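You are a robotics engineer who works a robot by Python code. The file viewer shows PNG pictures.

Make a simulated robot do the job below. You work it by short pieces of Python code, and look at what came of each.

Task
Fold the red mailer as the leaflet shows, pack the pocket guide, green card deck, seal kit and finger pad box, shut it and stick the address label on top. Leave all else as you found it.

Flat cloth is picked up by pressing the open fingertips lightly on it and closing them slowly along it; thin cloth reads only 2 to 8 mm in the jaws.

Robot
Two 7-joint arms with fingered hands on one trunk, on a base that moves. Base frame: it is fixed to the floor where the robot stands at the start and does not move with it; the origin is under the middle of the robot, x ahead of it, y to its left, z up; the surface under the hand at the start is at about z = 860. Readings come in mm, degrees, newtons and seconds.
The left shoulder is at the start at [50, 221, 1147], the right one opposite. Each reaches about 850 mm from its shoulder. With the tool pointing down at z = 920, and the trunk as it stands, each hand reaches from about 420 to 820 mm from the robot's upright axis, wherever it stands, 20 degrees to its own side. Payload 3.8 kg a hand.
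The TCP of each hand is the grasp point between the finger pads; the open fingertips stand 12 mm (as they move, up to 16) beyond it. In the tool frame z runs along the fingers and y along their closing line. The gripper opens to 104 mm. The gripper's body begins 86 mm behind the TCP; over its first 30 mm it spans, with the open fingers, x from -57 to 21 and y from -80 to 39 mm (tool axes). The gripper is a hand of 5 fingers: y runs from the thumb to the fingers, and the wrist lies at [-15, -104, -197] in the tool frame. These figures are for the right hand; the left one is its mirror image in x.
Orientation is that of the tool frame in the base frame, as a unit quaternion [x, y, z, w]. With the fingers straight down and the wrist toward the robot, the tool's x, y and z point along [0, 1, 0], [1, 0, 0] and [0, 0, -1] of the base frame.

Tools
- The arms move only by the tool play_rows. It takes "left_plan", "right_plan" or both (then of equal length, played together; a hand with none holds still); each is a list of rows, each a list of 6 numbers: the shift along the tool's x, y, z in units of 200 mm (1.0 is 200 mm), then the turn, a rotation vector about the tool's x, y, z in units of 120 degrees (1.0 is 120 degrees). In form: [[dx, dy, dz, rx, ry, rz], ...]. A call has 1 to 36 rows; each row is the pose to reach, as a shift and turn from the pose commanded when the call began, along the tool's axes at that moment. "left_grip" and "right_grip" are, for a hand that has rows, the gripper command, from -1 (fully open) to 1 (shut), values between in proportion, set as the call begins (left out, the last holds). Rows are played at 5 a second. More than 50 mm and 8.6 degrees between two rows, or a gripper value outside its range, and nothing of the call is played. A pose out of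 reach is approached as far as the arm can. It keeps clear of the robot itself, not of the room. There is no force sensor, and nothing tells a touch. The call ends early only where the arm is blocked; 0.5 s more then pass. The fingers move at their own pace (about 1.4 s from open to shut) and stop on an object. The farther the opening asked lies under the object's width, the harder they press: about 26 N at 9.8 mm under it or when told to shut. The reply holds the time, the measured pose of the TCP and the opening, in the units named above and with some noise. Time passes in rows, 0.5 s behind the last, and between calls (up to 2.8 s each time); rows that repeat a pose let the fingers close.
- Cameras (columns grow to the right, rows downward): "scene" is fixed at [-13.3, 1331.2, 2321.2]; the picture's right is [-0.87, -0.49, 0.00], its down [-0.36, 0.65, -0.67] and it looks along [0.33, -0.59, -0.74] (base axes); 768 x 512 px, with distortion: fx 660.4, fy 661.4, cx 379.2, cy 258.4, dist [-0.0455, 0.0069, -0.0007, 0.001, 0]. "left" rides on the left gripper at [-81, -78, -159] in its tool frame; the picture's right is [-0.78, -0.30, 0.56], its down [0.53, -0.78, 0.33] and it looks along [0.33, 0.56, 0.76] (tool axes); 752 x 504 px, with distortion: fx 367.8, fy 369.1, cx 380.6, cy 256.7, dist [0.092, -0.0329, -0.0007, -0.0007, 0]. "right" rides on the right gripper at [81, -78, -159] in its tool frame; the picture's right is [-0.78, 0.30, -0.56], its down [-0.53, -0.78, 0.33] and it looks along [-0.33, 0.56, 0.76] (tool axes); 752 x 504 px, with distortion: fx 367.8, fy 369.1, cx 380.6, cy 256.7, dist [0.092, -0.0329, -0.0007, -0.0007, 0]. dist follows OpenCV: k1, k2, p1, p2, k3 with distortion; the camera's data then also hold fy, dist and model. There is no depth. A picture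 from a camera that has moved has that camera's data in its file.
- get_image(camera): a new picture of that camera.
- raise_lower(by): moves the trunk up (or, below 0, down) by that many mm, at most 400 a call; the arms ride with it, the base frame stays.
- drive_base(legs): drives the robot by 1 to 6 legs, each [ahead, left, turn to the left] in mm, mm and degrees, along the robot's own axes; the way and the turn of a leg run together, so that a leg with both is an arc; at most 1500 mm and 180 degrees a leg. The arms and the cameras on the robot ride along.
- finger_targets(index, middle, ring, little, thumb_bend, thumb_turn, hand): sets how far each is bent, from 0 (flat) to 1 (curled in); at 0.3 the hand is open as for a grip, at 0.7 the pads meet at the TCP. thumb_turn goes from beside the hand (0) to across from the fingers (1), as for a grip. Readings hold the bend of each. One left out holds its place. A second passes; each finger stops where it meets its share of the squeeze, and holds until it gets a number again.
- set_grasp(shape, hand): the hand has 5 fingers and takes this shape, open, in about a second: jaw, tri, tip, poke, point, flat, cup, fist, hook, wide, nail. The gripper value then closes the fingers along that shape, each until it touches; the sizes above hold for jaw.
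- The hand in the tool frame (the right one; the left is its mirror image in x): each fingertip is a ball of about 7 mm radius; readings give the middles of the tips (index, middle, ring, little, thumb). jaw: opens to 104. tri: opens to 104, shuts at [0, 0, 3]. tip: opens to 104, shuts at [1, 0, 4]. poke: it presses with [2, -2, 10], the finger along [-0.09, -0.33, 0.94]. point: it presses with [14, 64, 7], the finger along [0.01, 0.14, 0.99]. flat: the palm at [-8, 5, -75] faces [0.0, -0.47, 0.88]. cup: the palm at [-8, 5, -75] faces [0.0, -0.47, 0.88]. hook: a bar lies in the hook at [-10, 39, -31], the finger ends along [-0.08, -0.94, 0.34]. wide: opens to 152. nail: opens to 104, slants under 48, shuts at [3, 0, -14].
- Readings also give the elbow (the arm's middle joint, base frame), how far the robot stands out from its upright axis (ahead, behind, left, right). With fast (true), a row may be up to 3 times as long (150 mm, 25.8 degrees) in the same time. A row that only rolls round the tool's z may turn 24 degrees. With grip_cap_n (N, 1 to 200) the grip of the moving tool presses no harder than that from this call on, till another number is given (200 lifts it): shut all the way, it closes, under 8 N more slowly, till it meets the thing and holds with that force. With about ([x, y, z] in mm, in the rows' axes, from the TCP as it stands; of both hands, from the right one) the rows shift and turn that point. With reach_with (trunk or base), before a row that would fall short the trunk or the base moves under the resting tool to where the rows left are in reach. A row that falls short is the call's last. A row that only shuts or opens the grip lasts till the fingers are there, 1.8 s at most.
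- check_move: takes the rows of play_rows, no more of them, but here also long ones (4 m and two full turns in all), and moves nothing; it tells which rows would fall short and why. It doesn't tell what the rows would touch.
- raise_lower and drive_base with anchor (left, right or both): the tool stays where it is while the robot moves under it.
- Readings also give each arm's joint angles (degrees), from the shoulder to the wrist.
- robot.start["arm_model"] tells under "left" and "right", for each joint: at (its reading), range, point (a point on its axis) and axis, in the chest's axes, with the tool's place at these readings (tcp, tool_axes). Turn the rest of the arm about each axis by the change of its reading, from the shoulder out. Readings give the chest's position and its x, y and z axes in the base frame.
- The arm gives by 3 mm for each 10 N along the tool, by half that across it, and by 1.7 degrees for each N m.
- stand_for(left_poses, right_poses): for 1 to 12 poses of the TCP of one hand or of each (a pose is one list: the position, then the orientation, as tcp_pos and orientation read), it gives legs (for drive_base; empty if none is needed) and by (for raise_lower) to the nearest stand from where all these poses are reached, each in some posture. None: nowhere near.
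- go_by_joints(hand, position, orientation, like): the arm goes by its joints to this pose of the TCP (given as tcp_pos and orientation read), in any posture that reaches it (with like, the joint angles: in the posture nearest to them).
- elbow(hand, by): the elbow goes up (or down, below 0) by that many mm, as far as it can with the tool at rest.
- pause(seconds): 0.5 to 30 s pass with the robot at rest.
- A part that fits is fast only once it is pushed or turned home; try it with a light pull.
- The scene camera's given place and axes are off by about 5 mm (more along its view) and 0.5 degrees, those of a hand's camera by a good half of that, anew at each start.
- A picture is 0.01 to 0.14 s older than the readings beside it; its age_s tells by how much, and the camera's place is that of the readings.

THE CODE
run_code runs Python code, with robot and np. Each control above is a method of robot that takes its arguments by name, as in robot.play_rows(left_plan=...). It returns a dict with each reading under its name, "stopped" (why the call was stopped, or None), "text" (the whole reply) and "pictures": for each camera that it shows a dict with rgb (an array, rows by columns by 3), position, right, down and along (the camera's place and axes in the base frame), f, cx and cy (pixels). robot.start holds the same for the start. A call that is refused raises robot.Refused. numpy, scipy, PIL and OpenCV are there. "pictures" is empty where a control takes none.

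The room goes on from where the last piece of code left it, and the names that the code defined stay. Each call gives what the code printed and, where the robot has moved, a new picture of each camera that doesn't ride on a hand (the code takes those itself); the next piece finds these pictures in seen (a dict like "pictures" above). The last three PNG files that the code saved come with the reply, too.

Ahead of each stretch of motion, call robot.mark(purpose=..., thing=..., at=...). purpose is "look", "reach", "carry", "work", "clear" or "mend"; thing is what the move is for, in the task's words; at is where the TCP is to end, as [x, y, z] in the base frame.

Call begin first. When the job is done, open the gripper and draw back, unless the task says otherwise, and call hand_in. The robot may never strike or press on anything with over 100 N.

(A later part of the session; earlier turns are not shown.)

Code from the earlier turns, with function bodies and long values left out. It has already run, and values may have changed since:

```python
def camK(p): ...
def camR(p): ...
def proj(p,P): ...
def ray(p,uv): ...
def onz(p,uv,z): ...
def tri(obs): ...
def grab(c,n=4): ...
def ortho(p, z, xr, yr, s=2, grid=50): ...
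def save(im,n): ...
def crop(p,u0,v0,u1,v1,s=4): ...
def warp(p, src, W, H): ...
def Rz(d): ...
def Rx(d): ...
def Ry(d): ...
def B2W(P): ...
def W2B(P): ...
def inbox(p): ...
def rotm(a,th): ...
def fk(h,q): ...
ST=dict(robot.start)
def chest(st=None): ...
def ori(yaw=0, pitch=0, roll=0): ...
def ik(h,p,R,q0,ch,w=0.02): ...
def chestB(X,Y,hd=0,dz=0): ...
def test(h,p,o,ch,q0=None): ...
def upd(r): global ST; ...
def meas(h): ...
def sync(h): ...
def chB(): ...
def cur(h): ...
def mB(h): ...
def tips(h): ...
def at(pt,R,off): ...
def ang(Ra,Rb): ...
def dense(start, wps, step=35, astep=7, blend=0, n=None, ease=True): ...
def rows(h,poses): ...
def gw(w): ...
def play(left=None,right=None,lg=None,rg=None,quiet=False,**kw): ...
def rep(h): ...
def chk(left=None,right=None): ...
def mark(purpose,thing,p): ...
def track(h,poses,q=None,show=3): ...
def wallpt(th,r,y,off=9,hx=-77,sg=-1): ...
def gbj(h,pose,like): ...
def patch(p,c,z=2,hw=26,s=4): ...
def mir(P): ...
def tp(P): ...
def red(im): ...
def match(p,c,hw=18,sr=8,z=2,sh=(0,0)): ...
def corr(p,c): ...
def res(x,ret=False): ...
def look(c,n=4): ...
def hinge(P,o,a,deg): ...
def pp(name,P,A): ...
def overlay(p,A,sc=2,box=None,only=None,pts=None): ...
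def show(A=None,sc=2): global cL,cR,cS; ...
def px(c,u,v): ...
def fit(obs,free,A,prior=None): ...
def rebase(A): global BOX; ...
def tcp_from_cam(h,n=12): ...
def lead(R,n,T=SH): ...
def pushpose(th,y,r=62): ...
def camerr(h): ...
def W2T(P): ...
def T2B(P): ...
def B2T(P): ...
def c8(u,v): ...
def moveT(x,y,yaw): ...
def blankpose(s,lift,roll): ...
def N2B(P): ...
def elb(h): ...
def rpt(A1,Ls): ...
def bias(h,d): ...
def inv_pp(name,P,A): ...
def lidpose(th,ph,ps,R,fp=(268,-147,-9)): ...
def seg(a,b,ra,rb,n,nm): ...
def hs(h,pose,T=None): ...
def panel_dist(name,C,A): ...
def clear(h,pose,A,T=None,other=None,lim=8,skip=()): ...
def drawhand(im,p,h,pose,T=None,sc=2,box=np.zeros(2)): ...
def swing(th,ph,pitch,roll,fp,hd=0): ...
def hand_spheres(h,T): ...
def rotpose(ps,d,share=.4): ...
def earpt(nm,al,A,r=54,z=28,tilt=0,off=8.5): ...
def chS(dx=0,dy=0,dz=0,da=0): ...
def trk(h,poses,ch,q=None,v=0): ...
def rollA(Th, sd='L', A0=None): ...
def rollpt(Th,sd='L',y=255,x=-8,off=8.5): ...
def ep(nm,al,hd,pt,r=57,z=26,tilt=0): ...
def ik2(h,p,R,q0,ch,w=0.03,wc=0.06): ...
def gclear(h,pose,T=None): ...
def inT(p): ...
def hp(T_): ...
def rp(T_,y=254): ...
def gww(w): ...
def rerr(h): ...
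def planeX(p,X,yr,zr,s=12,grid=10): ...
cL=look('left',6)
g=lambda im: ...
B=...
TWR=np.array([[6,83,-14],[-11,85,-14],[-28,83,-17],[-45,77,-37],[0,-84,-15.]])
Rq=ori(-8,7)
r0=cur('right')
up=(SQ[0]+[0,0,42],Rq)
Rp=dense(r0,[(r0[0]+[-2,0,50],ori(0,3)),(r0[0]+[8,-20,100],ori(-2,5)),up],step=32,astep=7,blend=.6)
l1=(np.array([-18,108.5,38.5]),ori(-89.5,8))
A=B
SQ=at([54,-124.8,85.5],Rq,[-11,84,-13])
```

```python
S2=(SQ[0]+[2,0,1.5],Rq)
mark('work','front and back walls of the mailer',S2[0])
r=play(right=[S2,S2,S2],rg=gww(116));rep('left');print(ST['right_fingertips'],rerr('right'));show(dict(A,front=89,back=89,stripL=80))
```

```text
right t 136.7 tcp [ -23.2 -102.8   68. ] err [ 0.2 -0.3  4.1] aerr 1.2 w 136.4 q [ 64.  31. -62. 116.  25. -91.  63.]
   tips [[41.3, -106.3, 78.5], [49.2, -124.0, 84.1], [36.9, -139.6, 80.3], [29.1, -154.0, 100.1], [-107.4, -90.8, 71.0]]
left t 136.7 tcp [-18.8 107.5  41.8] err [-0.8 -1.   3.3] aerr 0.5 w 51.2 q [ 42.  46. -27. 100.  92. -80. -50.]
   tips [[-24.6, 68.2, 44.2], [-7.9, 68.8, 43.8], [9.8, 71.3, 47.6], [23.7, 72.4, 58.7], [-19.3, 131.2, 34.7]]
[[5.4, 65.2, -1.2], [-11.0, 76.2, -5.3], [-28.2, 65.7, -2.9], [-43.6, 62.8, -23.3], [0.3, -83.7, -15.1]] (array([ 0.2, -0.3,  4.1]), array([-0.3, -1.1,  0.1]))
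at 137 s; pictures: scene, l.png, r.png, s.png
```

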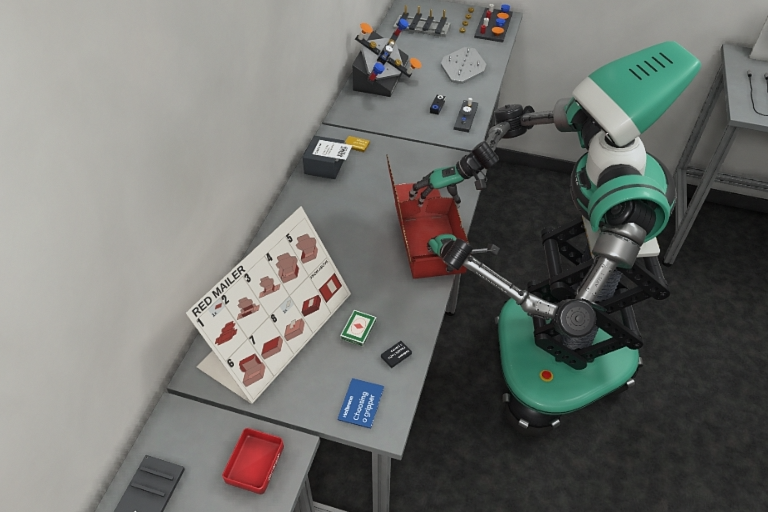

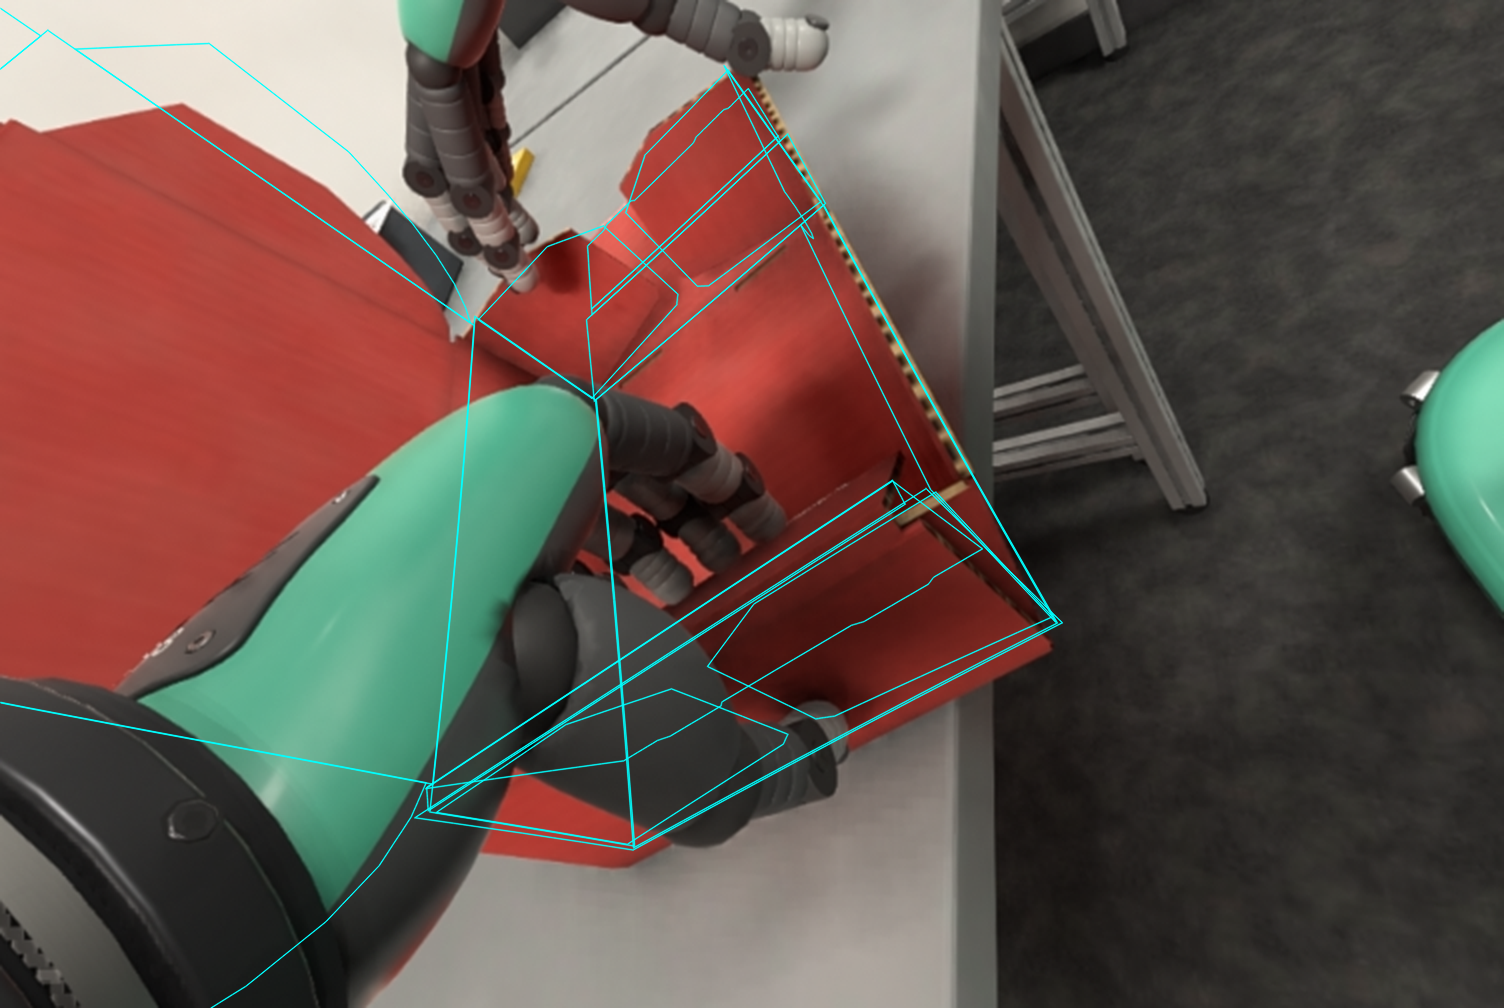

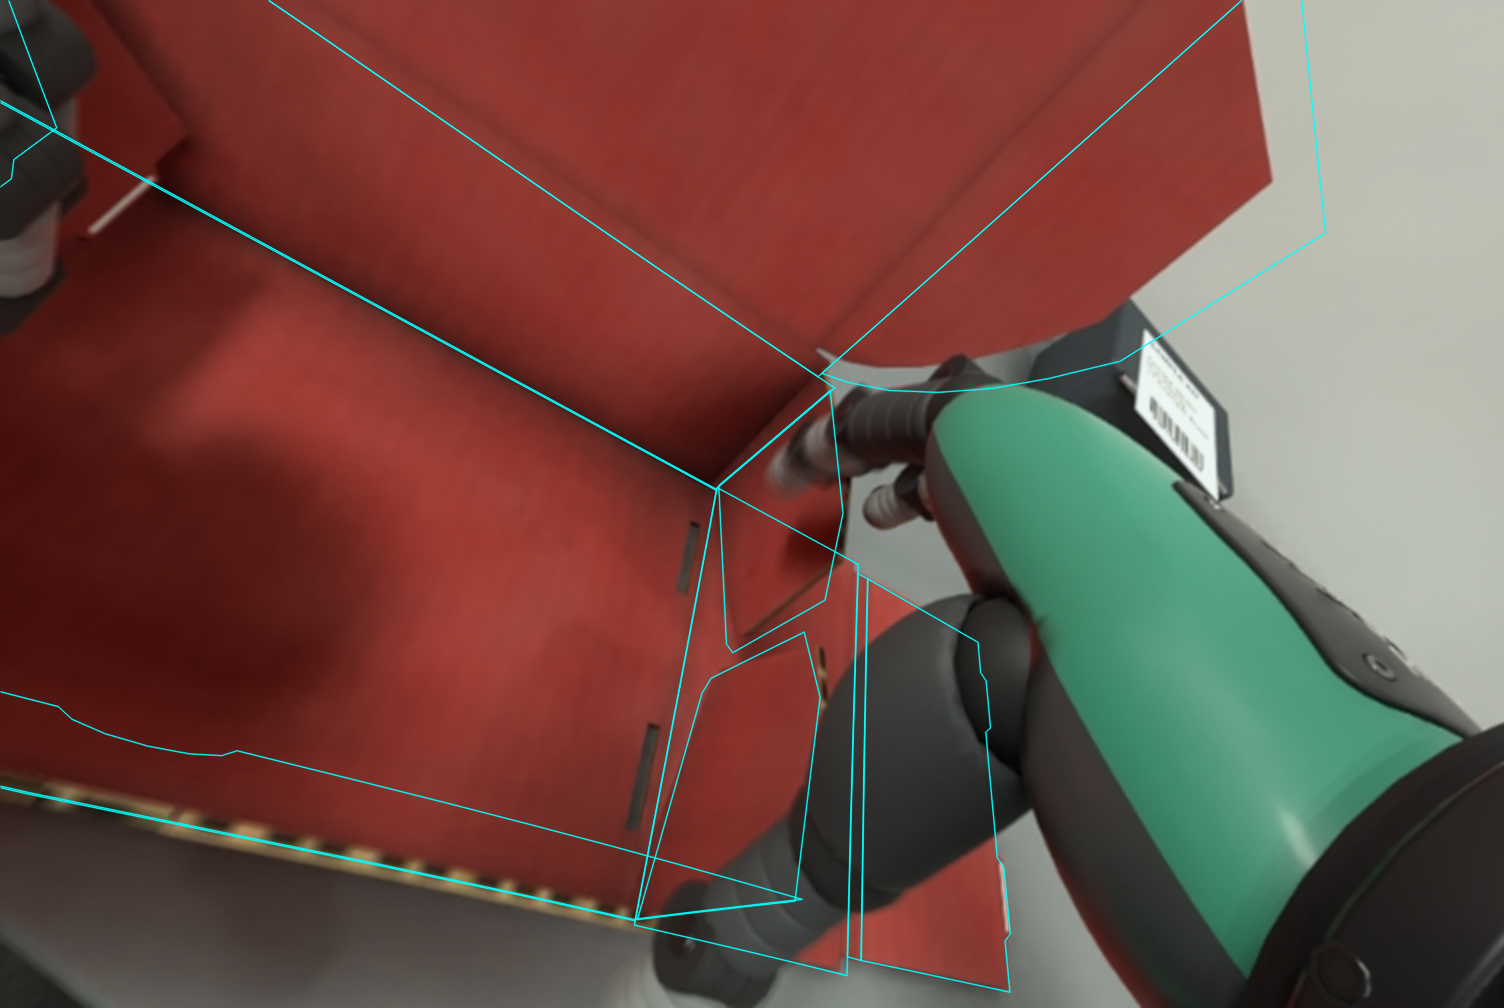

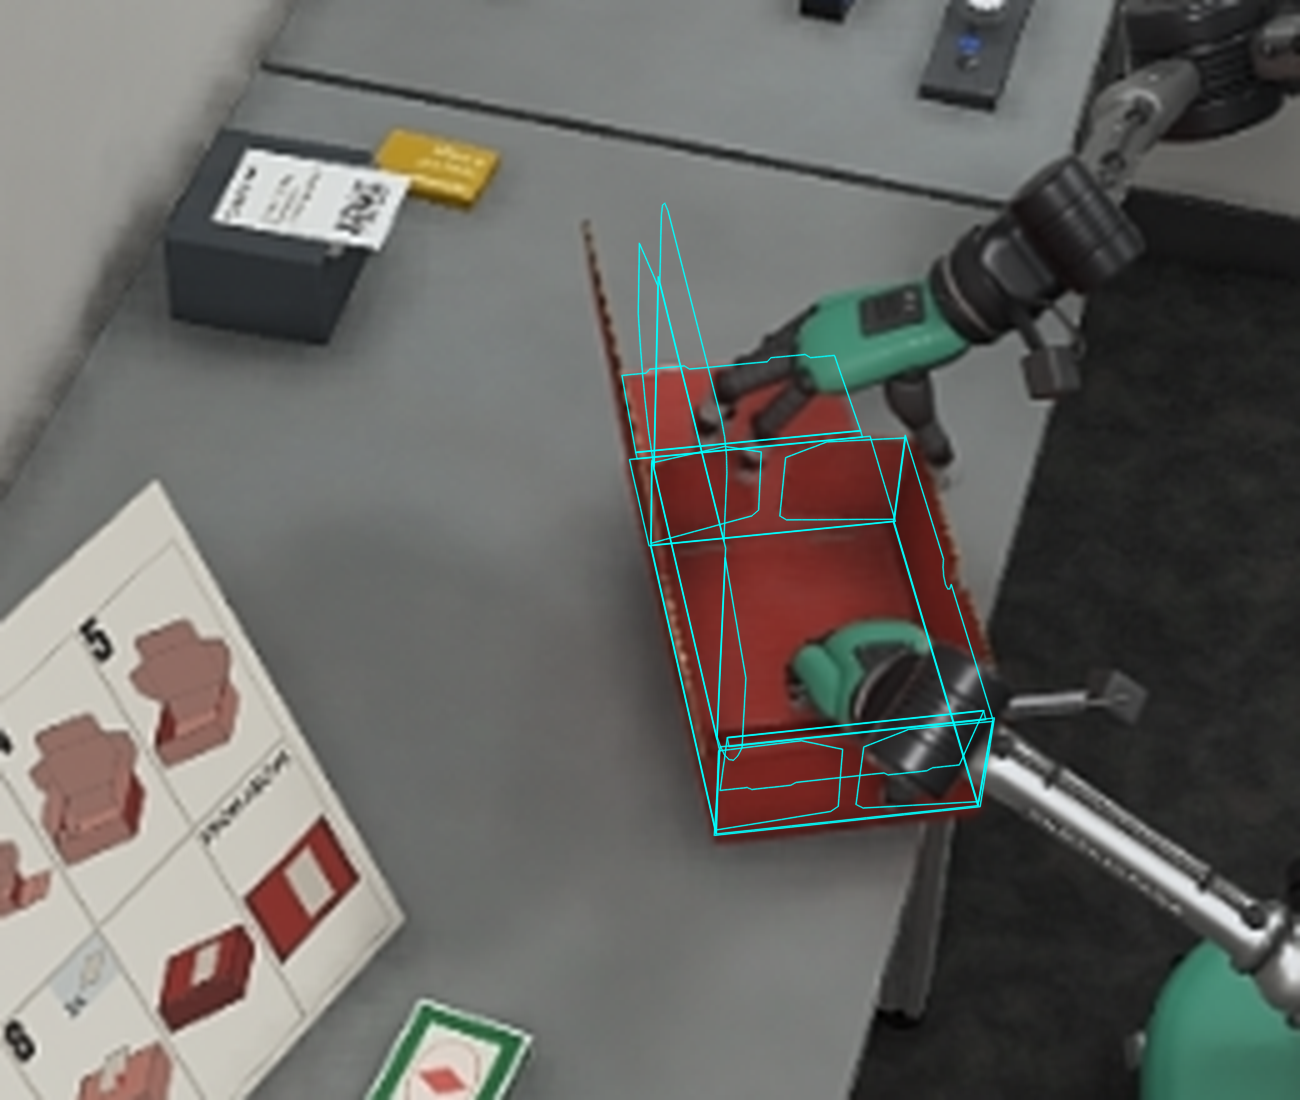

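```python
l1=(np.array([-18,108.5,43]),ori(-89.5,8));l2=(np.array([-18,108.5,48]),ori(-89.5,8))
mark('mend','left inner wall of the mailer',l2[0])
r=play([l1,l2,l2]);rep('right');print(ST['left_fingertips'],ST['right_fingertips'],rerr('right'),rerr('left'));show(A)
```

```text
left t 138.3 tcp [-19.2 108.3  49.6] err [-1.2 -0.2  1.6] aerr 0.2 w 49.2 q [ 43.  46. -27. 100.  92. -80. -49.]
   tips [[-24.9, 71.5, 50.3], [-7.8, 70.9, 51.1], [9.0, 73.7, 54.7], [25.0, 73.0, 66.8], [-19.9, 130.7, 43.7]]
right t 138.3 tcp [ -24.  -102.6   71.4] err [-0.6 -0.1  7.5] aerr 2.1 w 118.1 q [ 64.  31. -62. 116.  24. -91.  64.]
   tips [[37.6, -105.5, 80.8], [44.1, -124.5, 84.6], [34.3, -139.3, 83.3], [24.1, -153.0, 101.3], [-89.5, -92.3, 64.1]]
[[-6.0, 36.4, 4.5], [11.1, 37.3, 3.9], [27.9, 35.2, -0.1], [43.9, 37.8, -11.9], [-0.5, -23.1, 2.6]] [[5.7, 62.2, 0.4], [-12.2, 71.7, -1.9], [-28.2, 64.0, -1.7], [-43.3, 58.7, -20.7], [1.0, -66.6, -3.2]] (array([-0.6, -0.1,  7.5]), array([-0.6, -2. , -0.1])) (array([-1.2, -0.2,  1.6]), array([-0.2, -0.1,  0.1]))
at 138 s; pictures: scene, l.png, r.png, s.png
```

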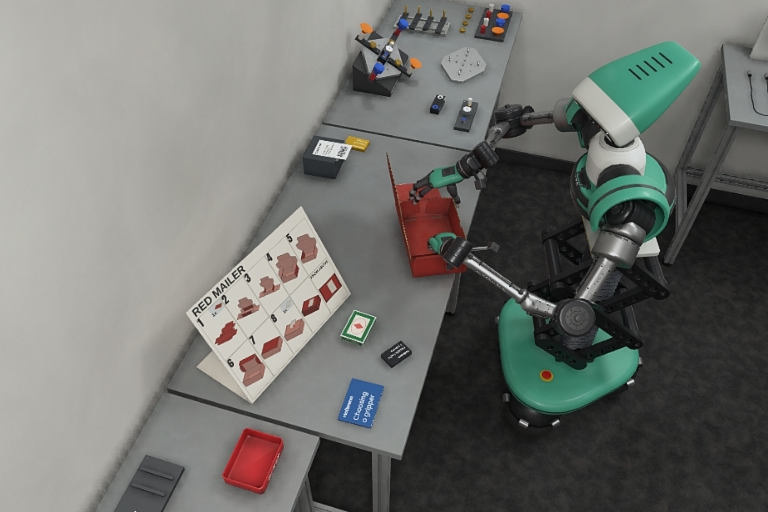

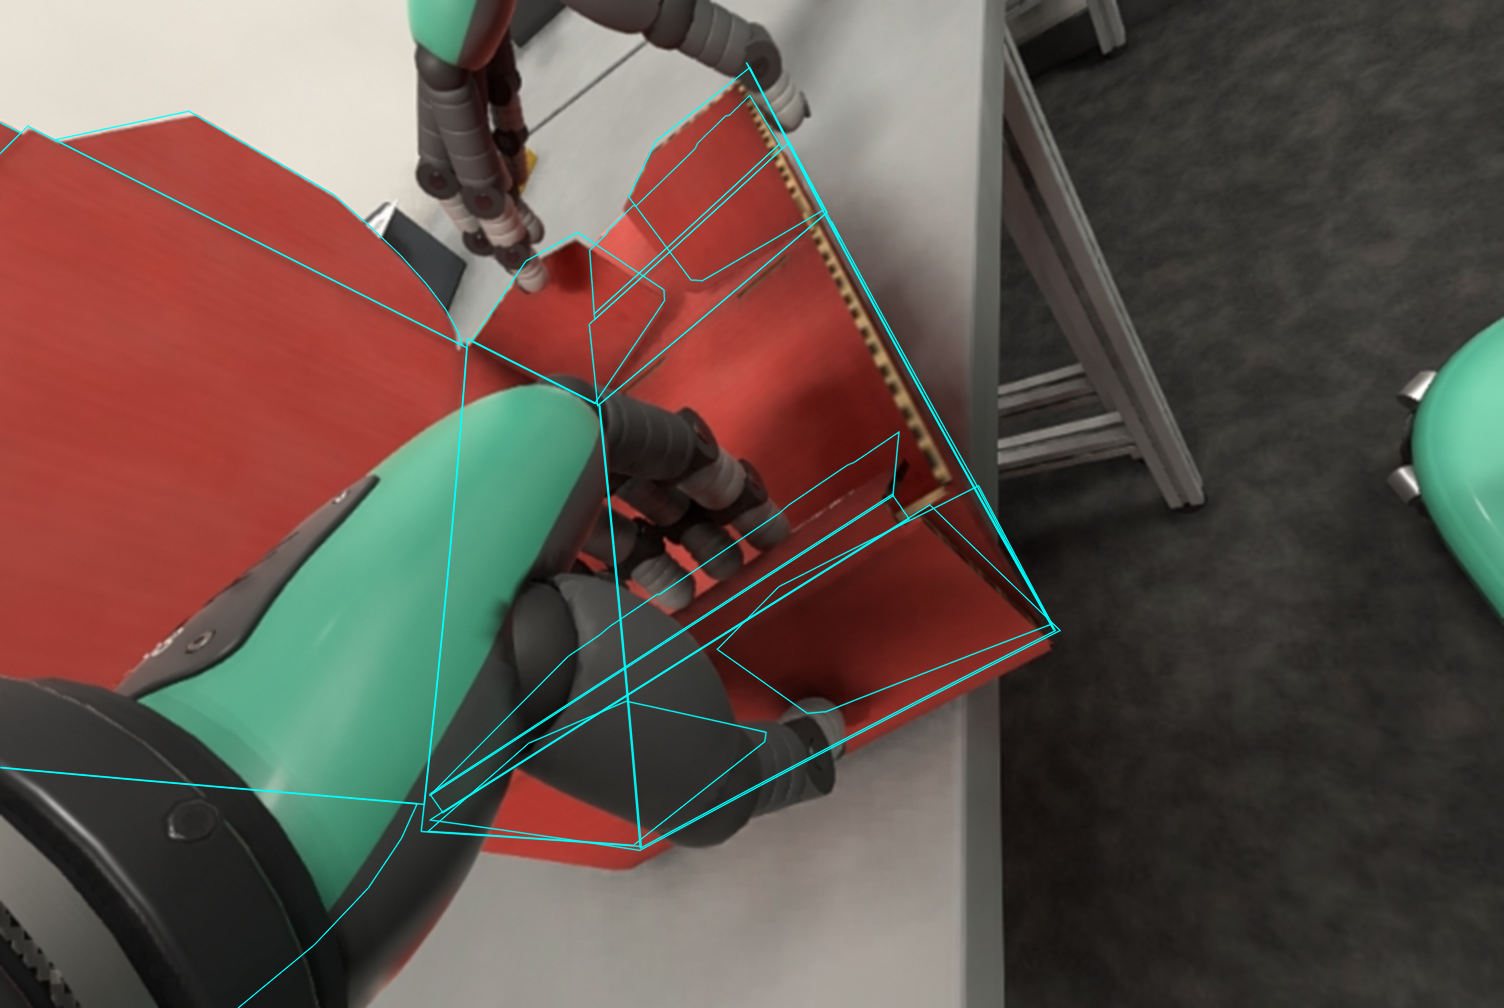

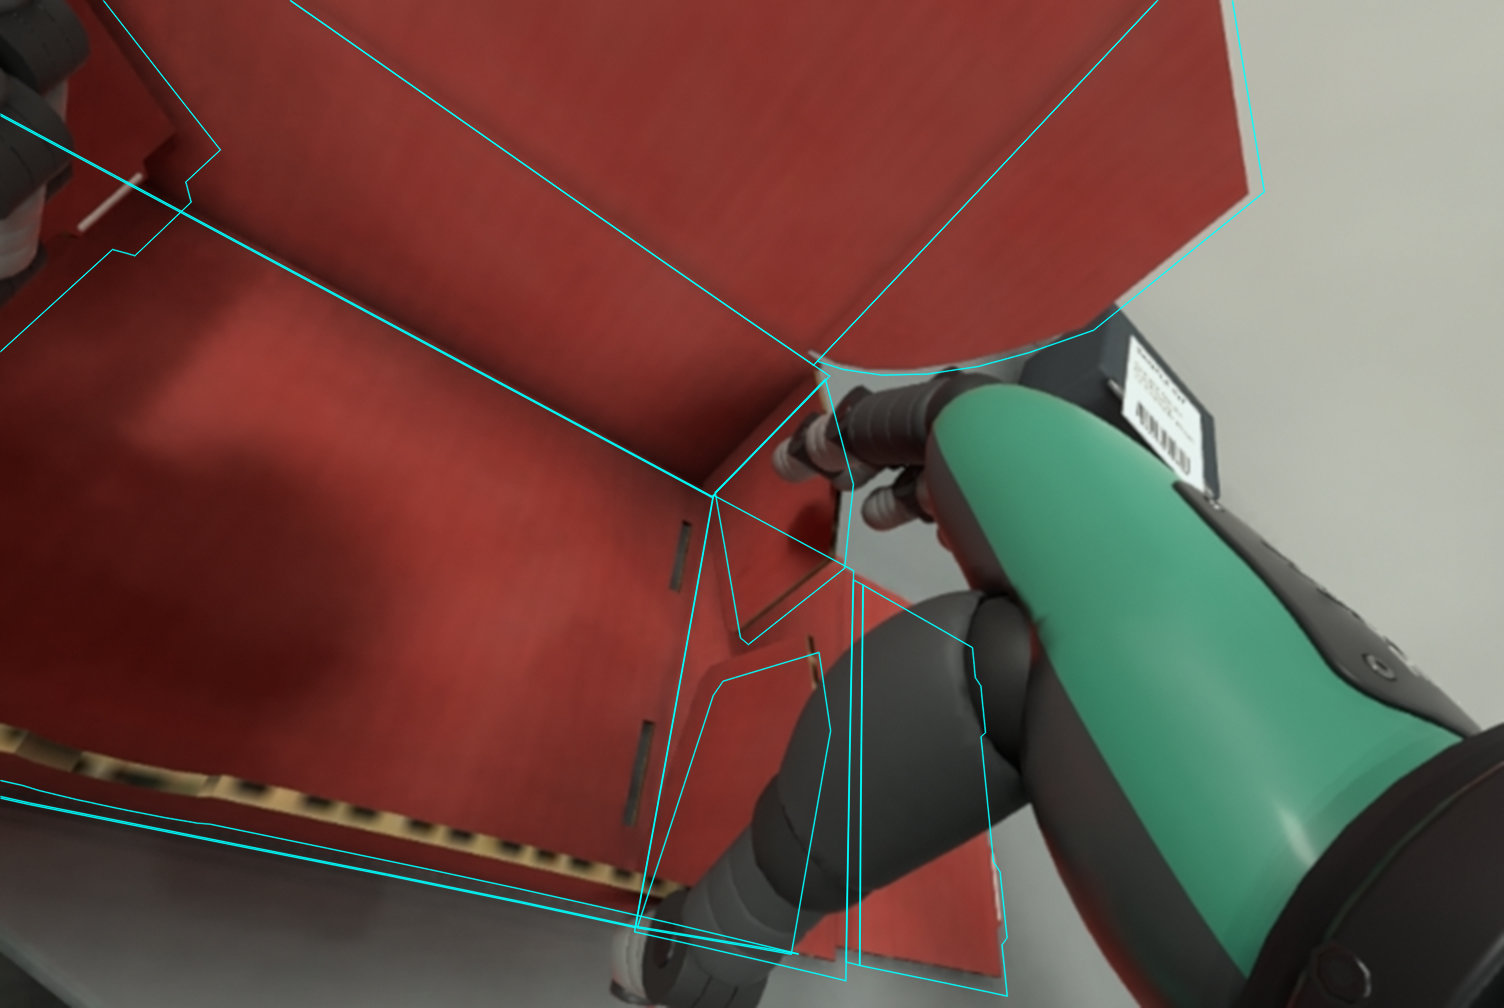

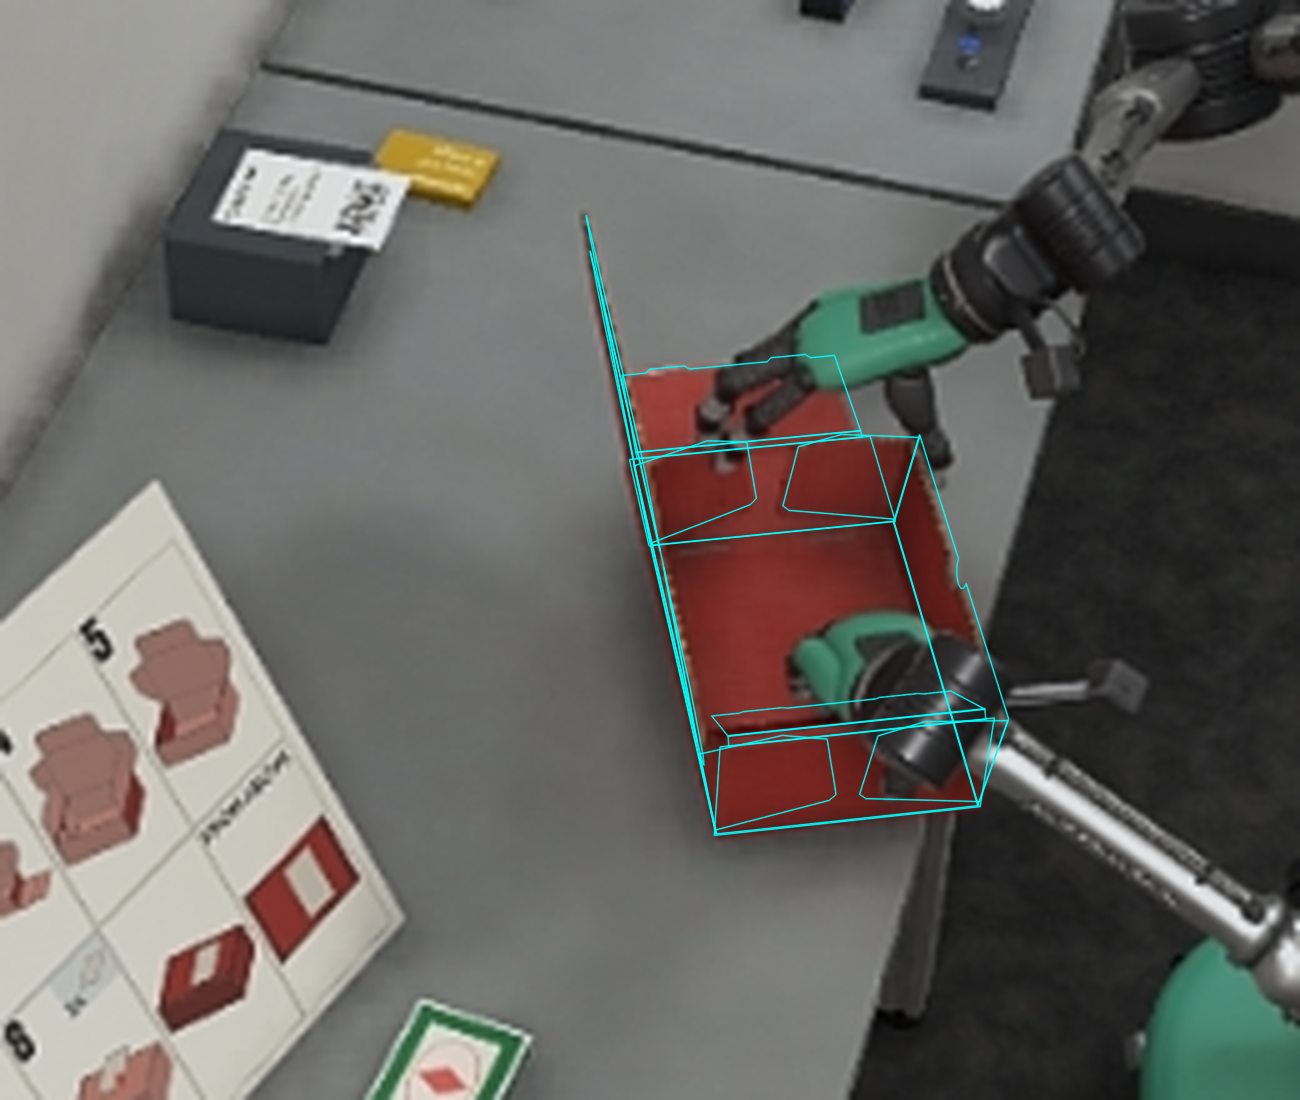

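```python
print(ST['left_bend'])
r=upd(robot.finger_targets(index=.39,middle=.39,ring=.39,little=.39,hand='left'));rep('left');rep('right');print(ST['left_fingertips'],ST['left_bend'],rerr('right'),rerr('left'));show(dict(A,front=85))
```

```text
[0.48, 0.47, 0.49, 0.48, 0.56, 1.0]
left t 139.7 tcp [-19.1 108.4  49.9] err [-1.1 -0.1  1.9] aerr 0.1 w 55.8 q [ 43.  46. -27. 100.  92. -80. -49.]
   tips [[-25.1, 62.3, 52.3], [-6.7, 64.9, 52.9], [9.1, 62.4, 56.4], [24.4, 63.9, 72.1], [-19.3, 131.5, 44.9]]
right t 139.7 tcp [ -24.7 -103.4   67.7] err [-1.2 -0.8  3.8] aerr 1.1 w 116.7 q [ 64.  31. -62. 116.  25. -91.  63.]
   tips [[38.9, -106.6, 75.9], [38.5, -124.8, 77.2], [34.1, -140.7, 79.7], [25.4, -153.8, 96.9], [-90.3, -94.3, 60.5]]
[[-6.4, 45.9, 4.1], [12.0, 43.6, 3.2], [27.8, 46.7, 0.1], [43.1, 47.6, -15.6], [0.0, -23.6, 1.7]] [0.4, 0.42, 0.39, 0.4, 0.53, 1.0] (array([-1.2, -0.8,  3.8]), array([-0.4, -1. , -0.2])) (array([-1.1, -0.1,  1.9]), array([-0. , -0.1,  0. ]))
at 140 s; pictures: scene, l.png, r.png, s.png
```

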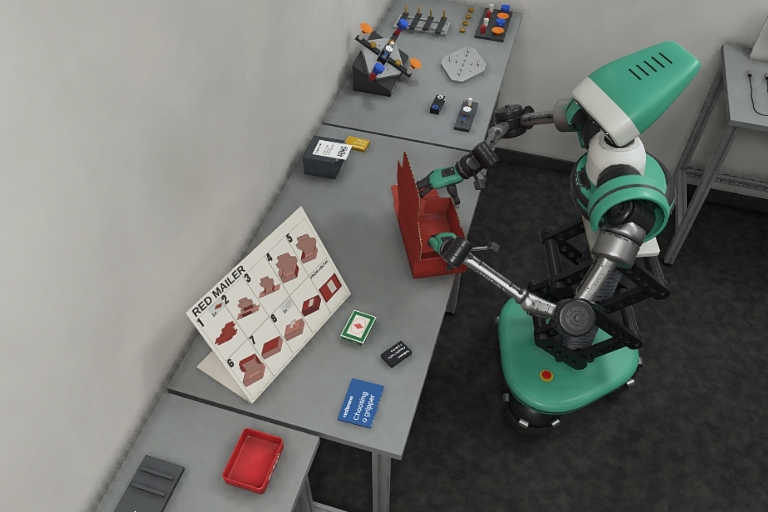

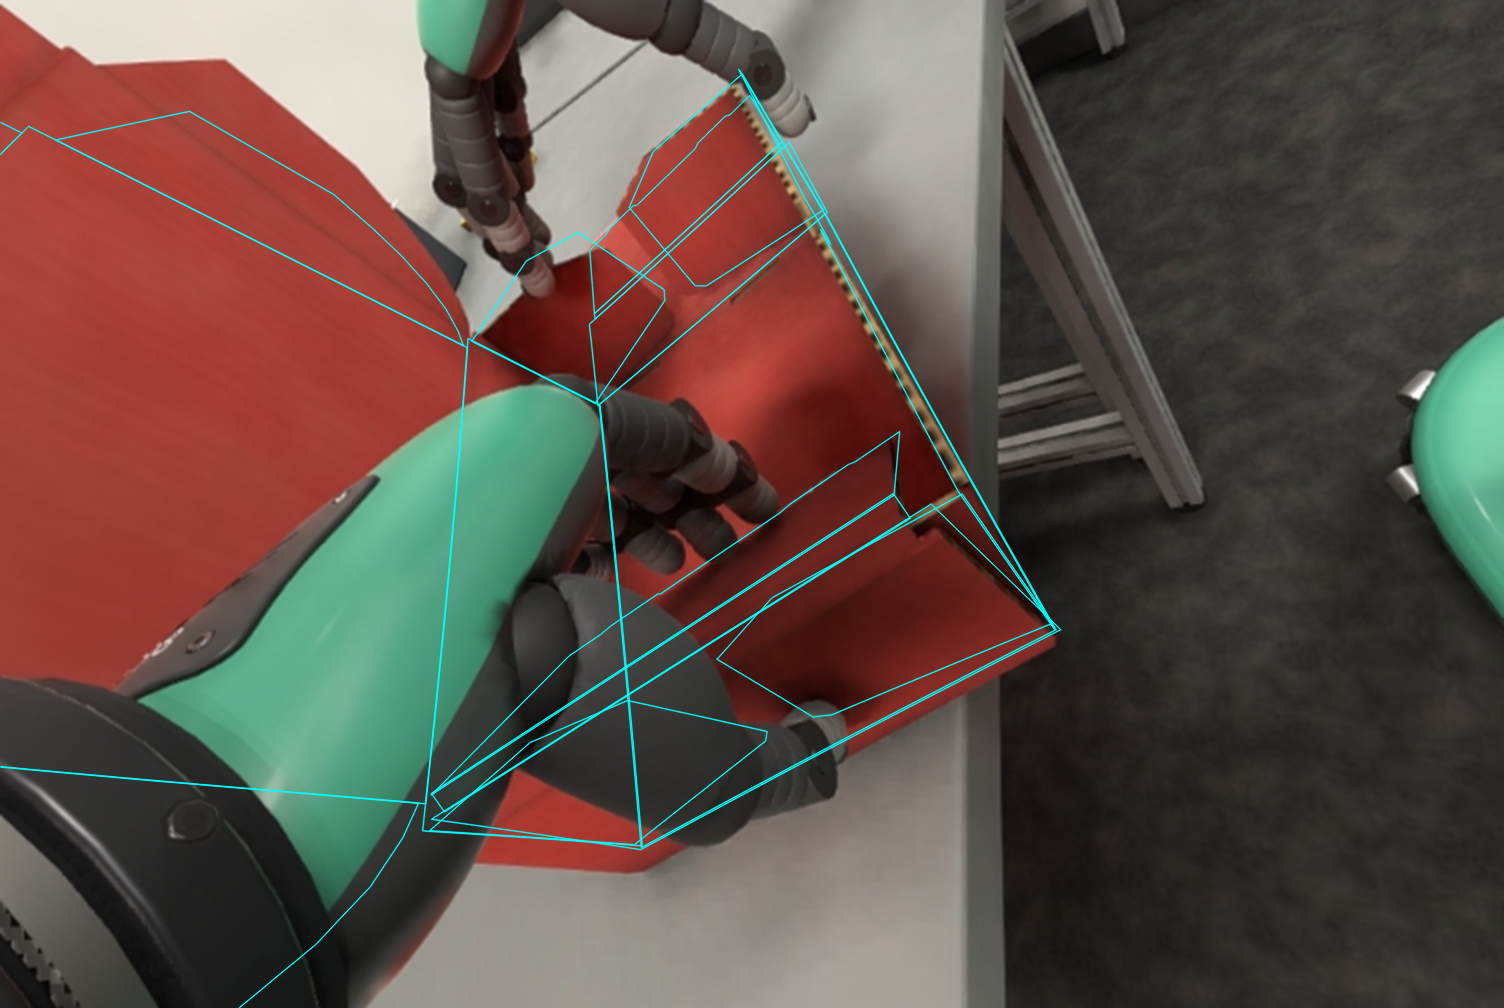

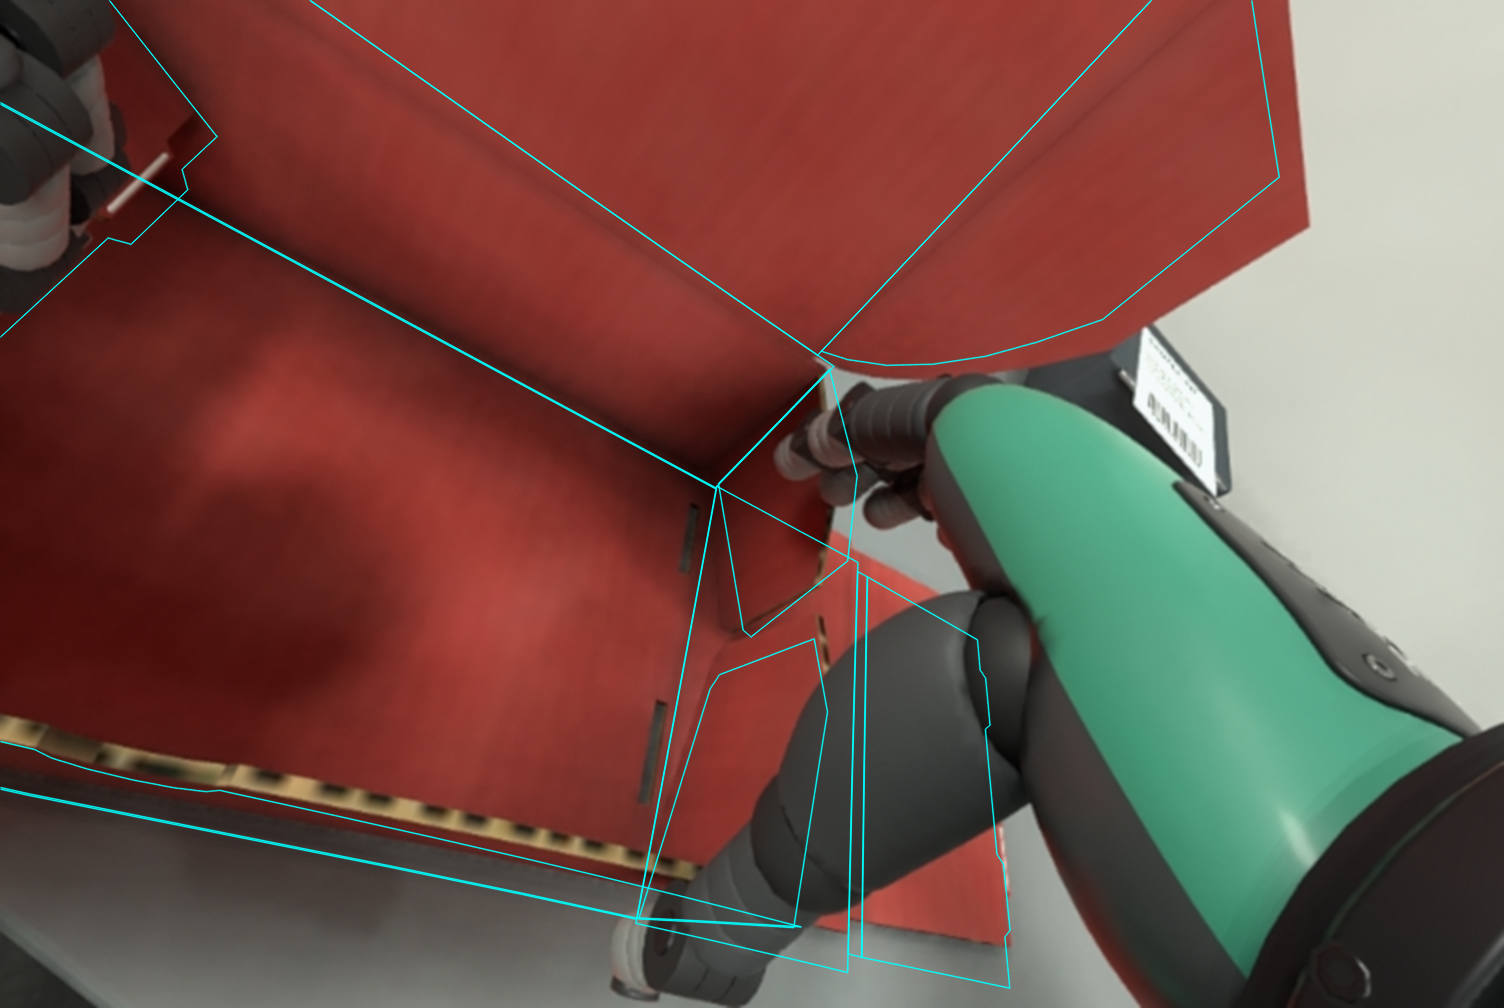

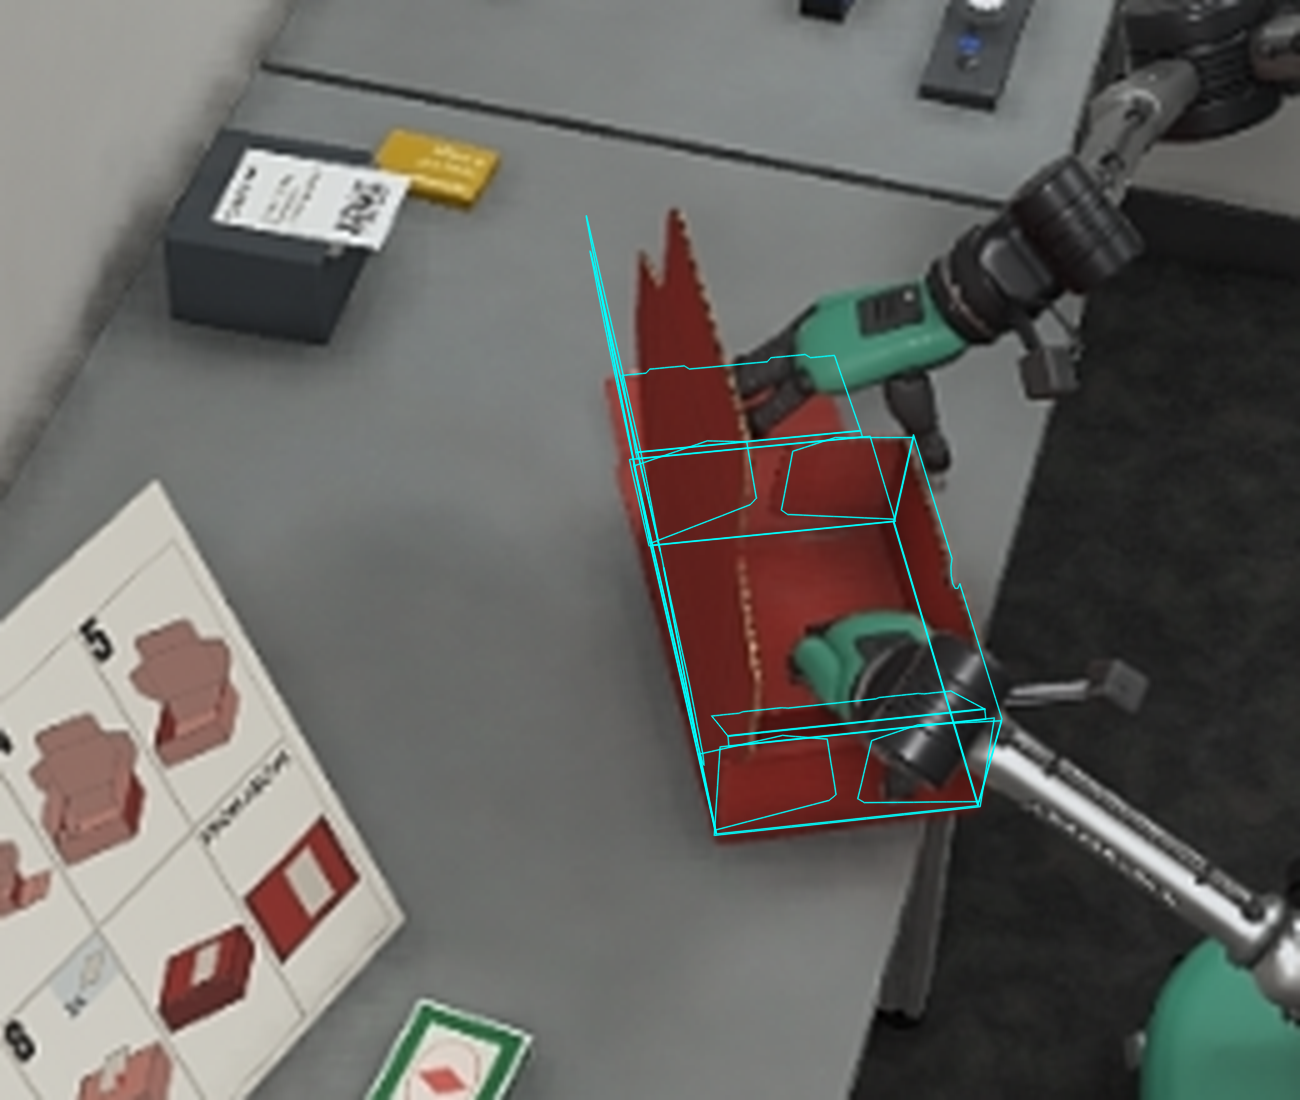

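```python
obs=[('r','base',(40.5,-115),(690,539)),('r','base',(-40.5,-115),(653,752)),('r','dustR',(273,-176.5),(1309,227)),('l','dustR',(273,-176.5),(224,60)),('l','front',(-152,-118),(736,85)),('l','front',(-152,118),(966,484)),('r','front',[(-152,-100),(-152,-20)],(460,817)),('r','innerR',(-71,-276.5),(1010,946)),('s','innerR',(71,-276.5),(606,381)),('s','base',(77.5,121),(718,843)),('l','base',(-77.5,122),(1056,643))]
B=fit(obs,['dx','dy','yaw','front','back'],A);A=rebase(B);print(ST['right_bend'],ST['right_fingertips']);rep('left');rep('right')
save(overlay(cL,A,2),'l')
```

```text
{'dx': 4.7, 'dy': 2.3, 'yaw': 1.7, 'front': 82.8, 'back': 92.4} res [ 0.  -0.5  0.6 -0.8  3.8 -1.1 -2.5 -2.3 -3.8 -2.7 -0.7  0.9  1.4 -2.6 -0.1 -0.6  0.1 -0.4  0.   1.  -0.4]
BOX {'o': array([520.54,  83.05, 860.  ]), 'a': np.float64(39.43857321065725)}
[0.28, 0.26, 0.26, 0.27, 0.11, 0.97] [[5.8, 63.9, 0.8], [-12.3, 66.2, -0.2], [-28.6, 64.5, -2.9], [-42.9, 60.2, -20.8], [-0.3, -66.6, -2.2]]
left t 139.7 tcp [-20.6 106.8  49.9] err [-1.1 -0.1  1.9] aerr 0.1 w 55.8 q [ 43.  46. -27. 100.  92. -80. -49.]
   tips [[-28.0, 60.9, 52.3], [-9.5, 62.9, 52.9], [6.2, 59.9, 56.4], [21.5, 60.9, 72.1], [-20.1, 129.9, 44.9]]
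right t 139.7 tcp [ -32.5 -104.8   67.7] err [-1.2 -0.8  3.8] aerr 1.1 w 116.7 q [ 64.  31. -62. 116.  25. -91.  63.]
   tips [[30.9, -109.9, 75.9], [29.9, -128.1, 77.2], [25.1, -143.8, 79.7], [16.0, -156.7, 96.9], [-97.8, -93.7, 60.5]]
at 140 s; pictures: l.png
```

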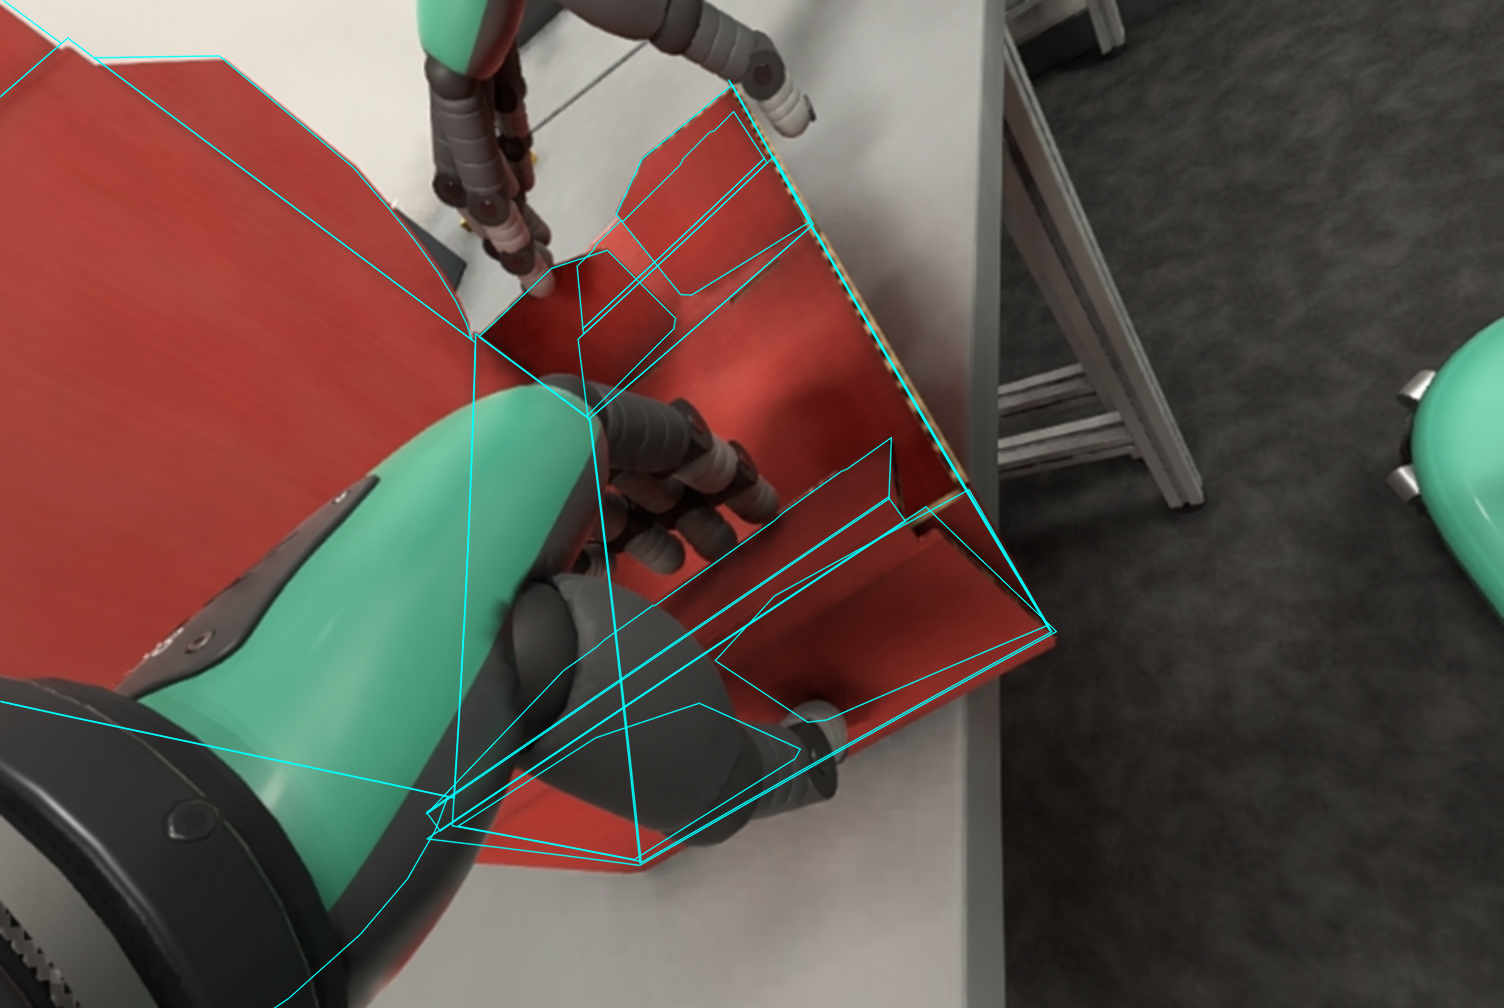

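```python
mark('work','front wall of the mailer',cur('right')[0])
r=upd(robot.finger_targets(thumb_bend=.33,hand='right'));rep('left');rep('right');print(ST['right_fingertips'],ST['right_bend'],rerr('right'),rerr('left'));show(dict(A,front=90))
```

```text
left t 141.1 tcp [-19.9 106.3  47.8] err [-0.4 -0.5 -0.2] aerr 0.1 w 57.7 q [ 43.  46. -27. 100.  92. -80. -49.]
   tips [[-28.4, 56.7, 51.9], [-9.2, 57.7, 50.2], [6.9, 59.5, 54.3], [22.3, 60.5, 70.0], [-19.5, 129.4, 42.8]]
right t 141.1 tcp [ -31.9 -103.4   67.1] err [-0.6  0.5  3.2] aerr 0.8 w 106.7 q [ 64.  31. -62. 115.  25. -91.  63.]
   tips [[31.6, -108.4, 74.9], [33.2, -125.9, 77.3], [27.6, -142.1, 79.2], [16.8, -154.5, 95.9], [-88.5, -93.7, 57.6]]
[[5.8, 63.9, 0.8], [-11.2, 68.7, -0.9], [-28.1, 66.2, -3.1], [-42.2, 60.0, -20.7], [0.1, -58.2, 1.7]] [0.28, 0.25, 0.26, 0.26, 0.35, 0.97] (array([-0.6,  0.5,  3.2]), array([-0.4, -0.7, -0. ])) (array([-0.4, -0.5, -0.2]), array([-0.1,  0. ,  0.1]))
at 141 s; pictures: scene, l.png, r.png, s.png
```

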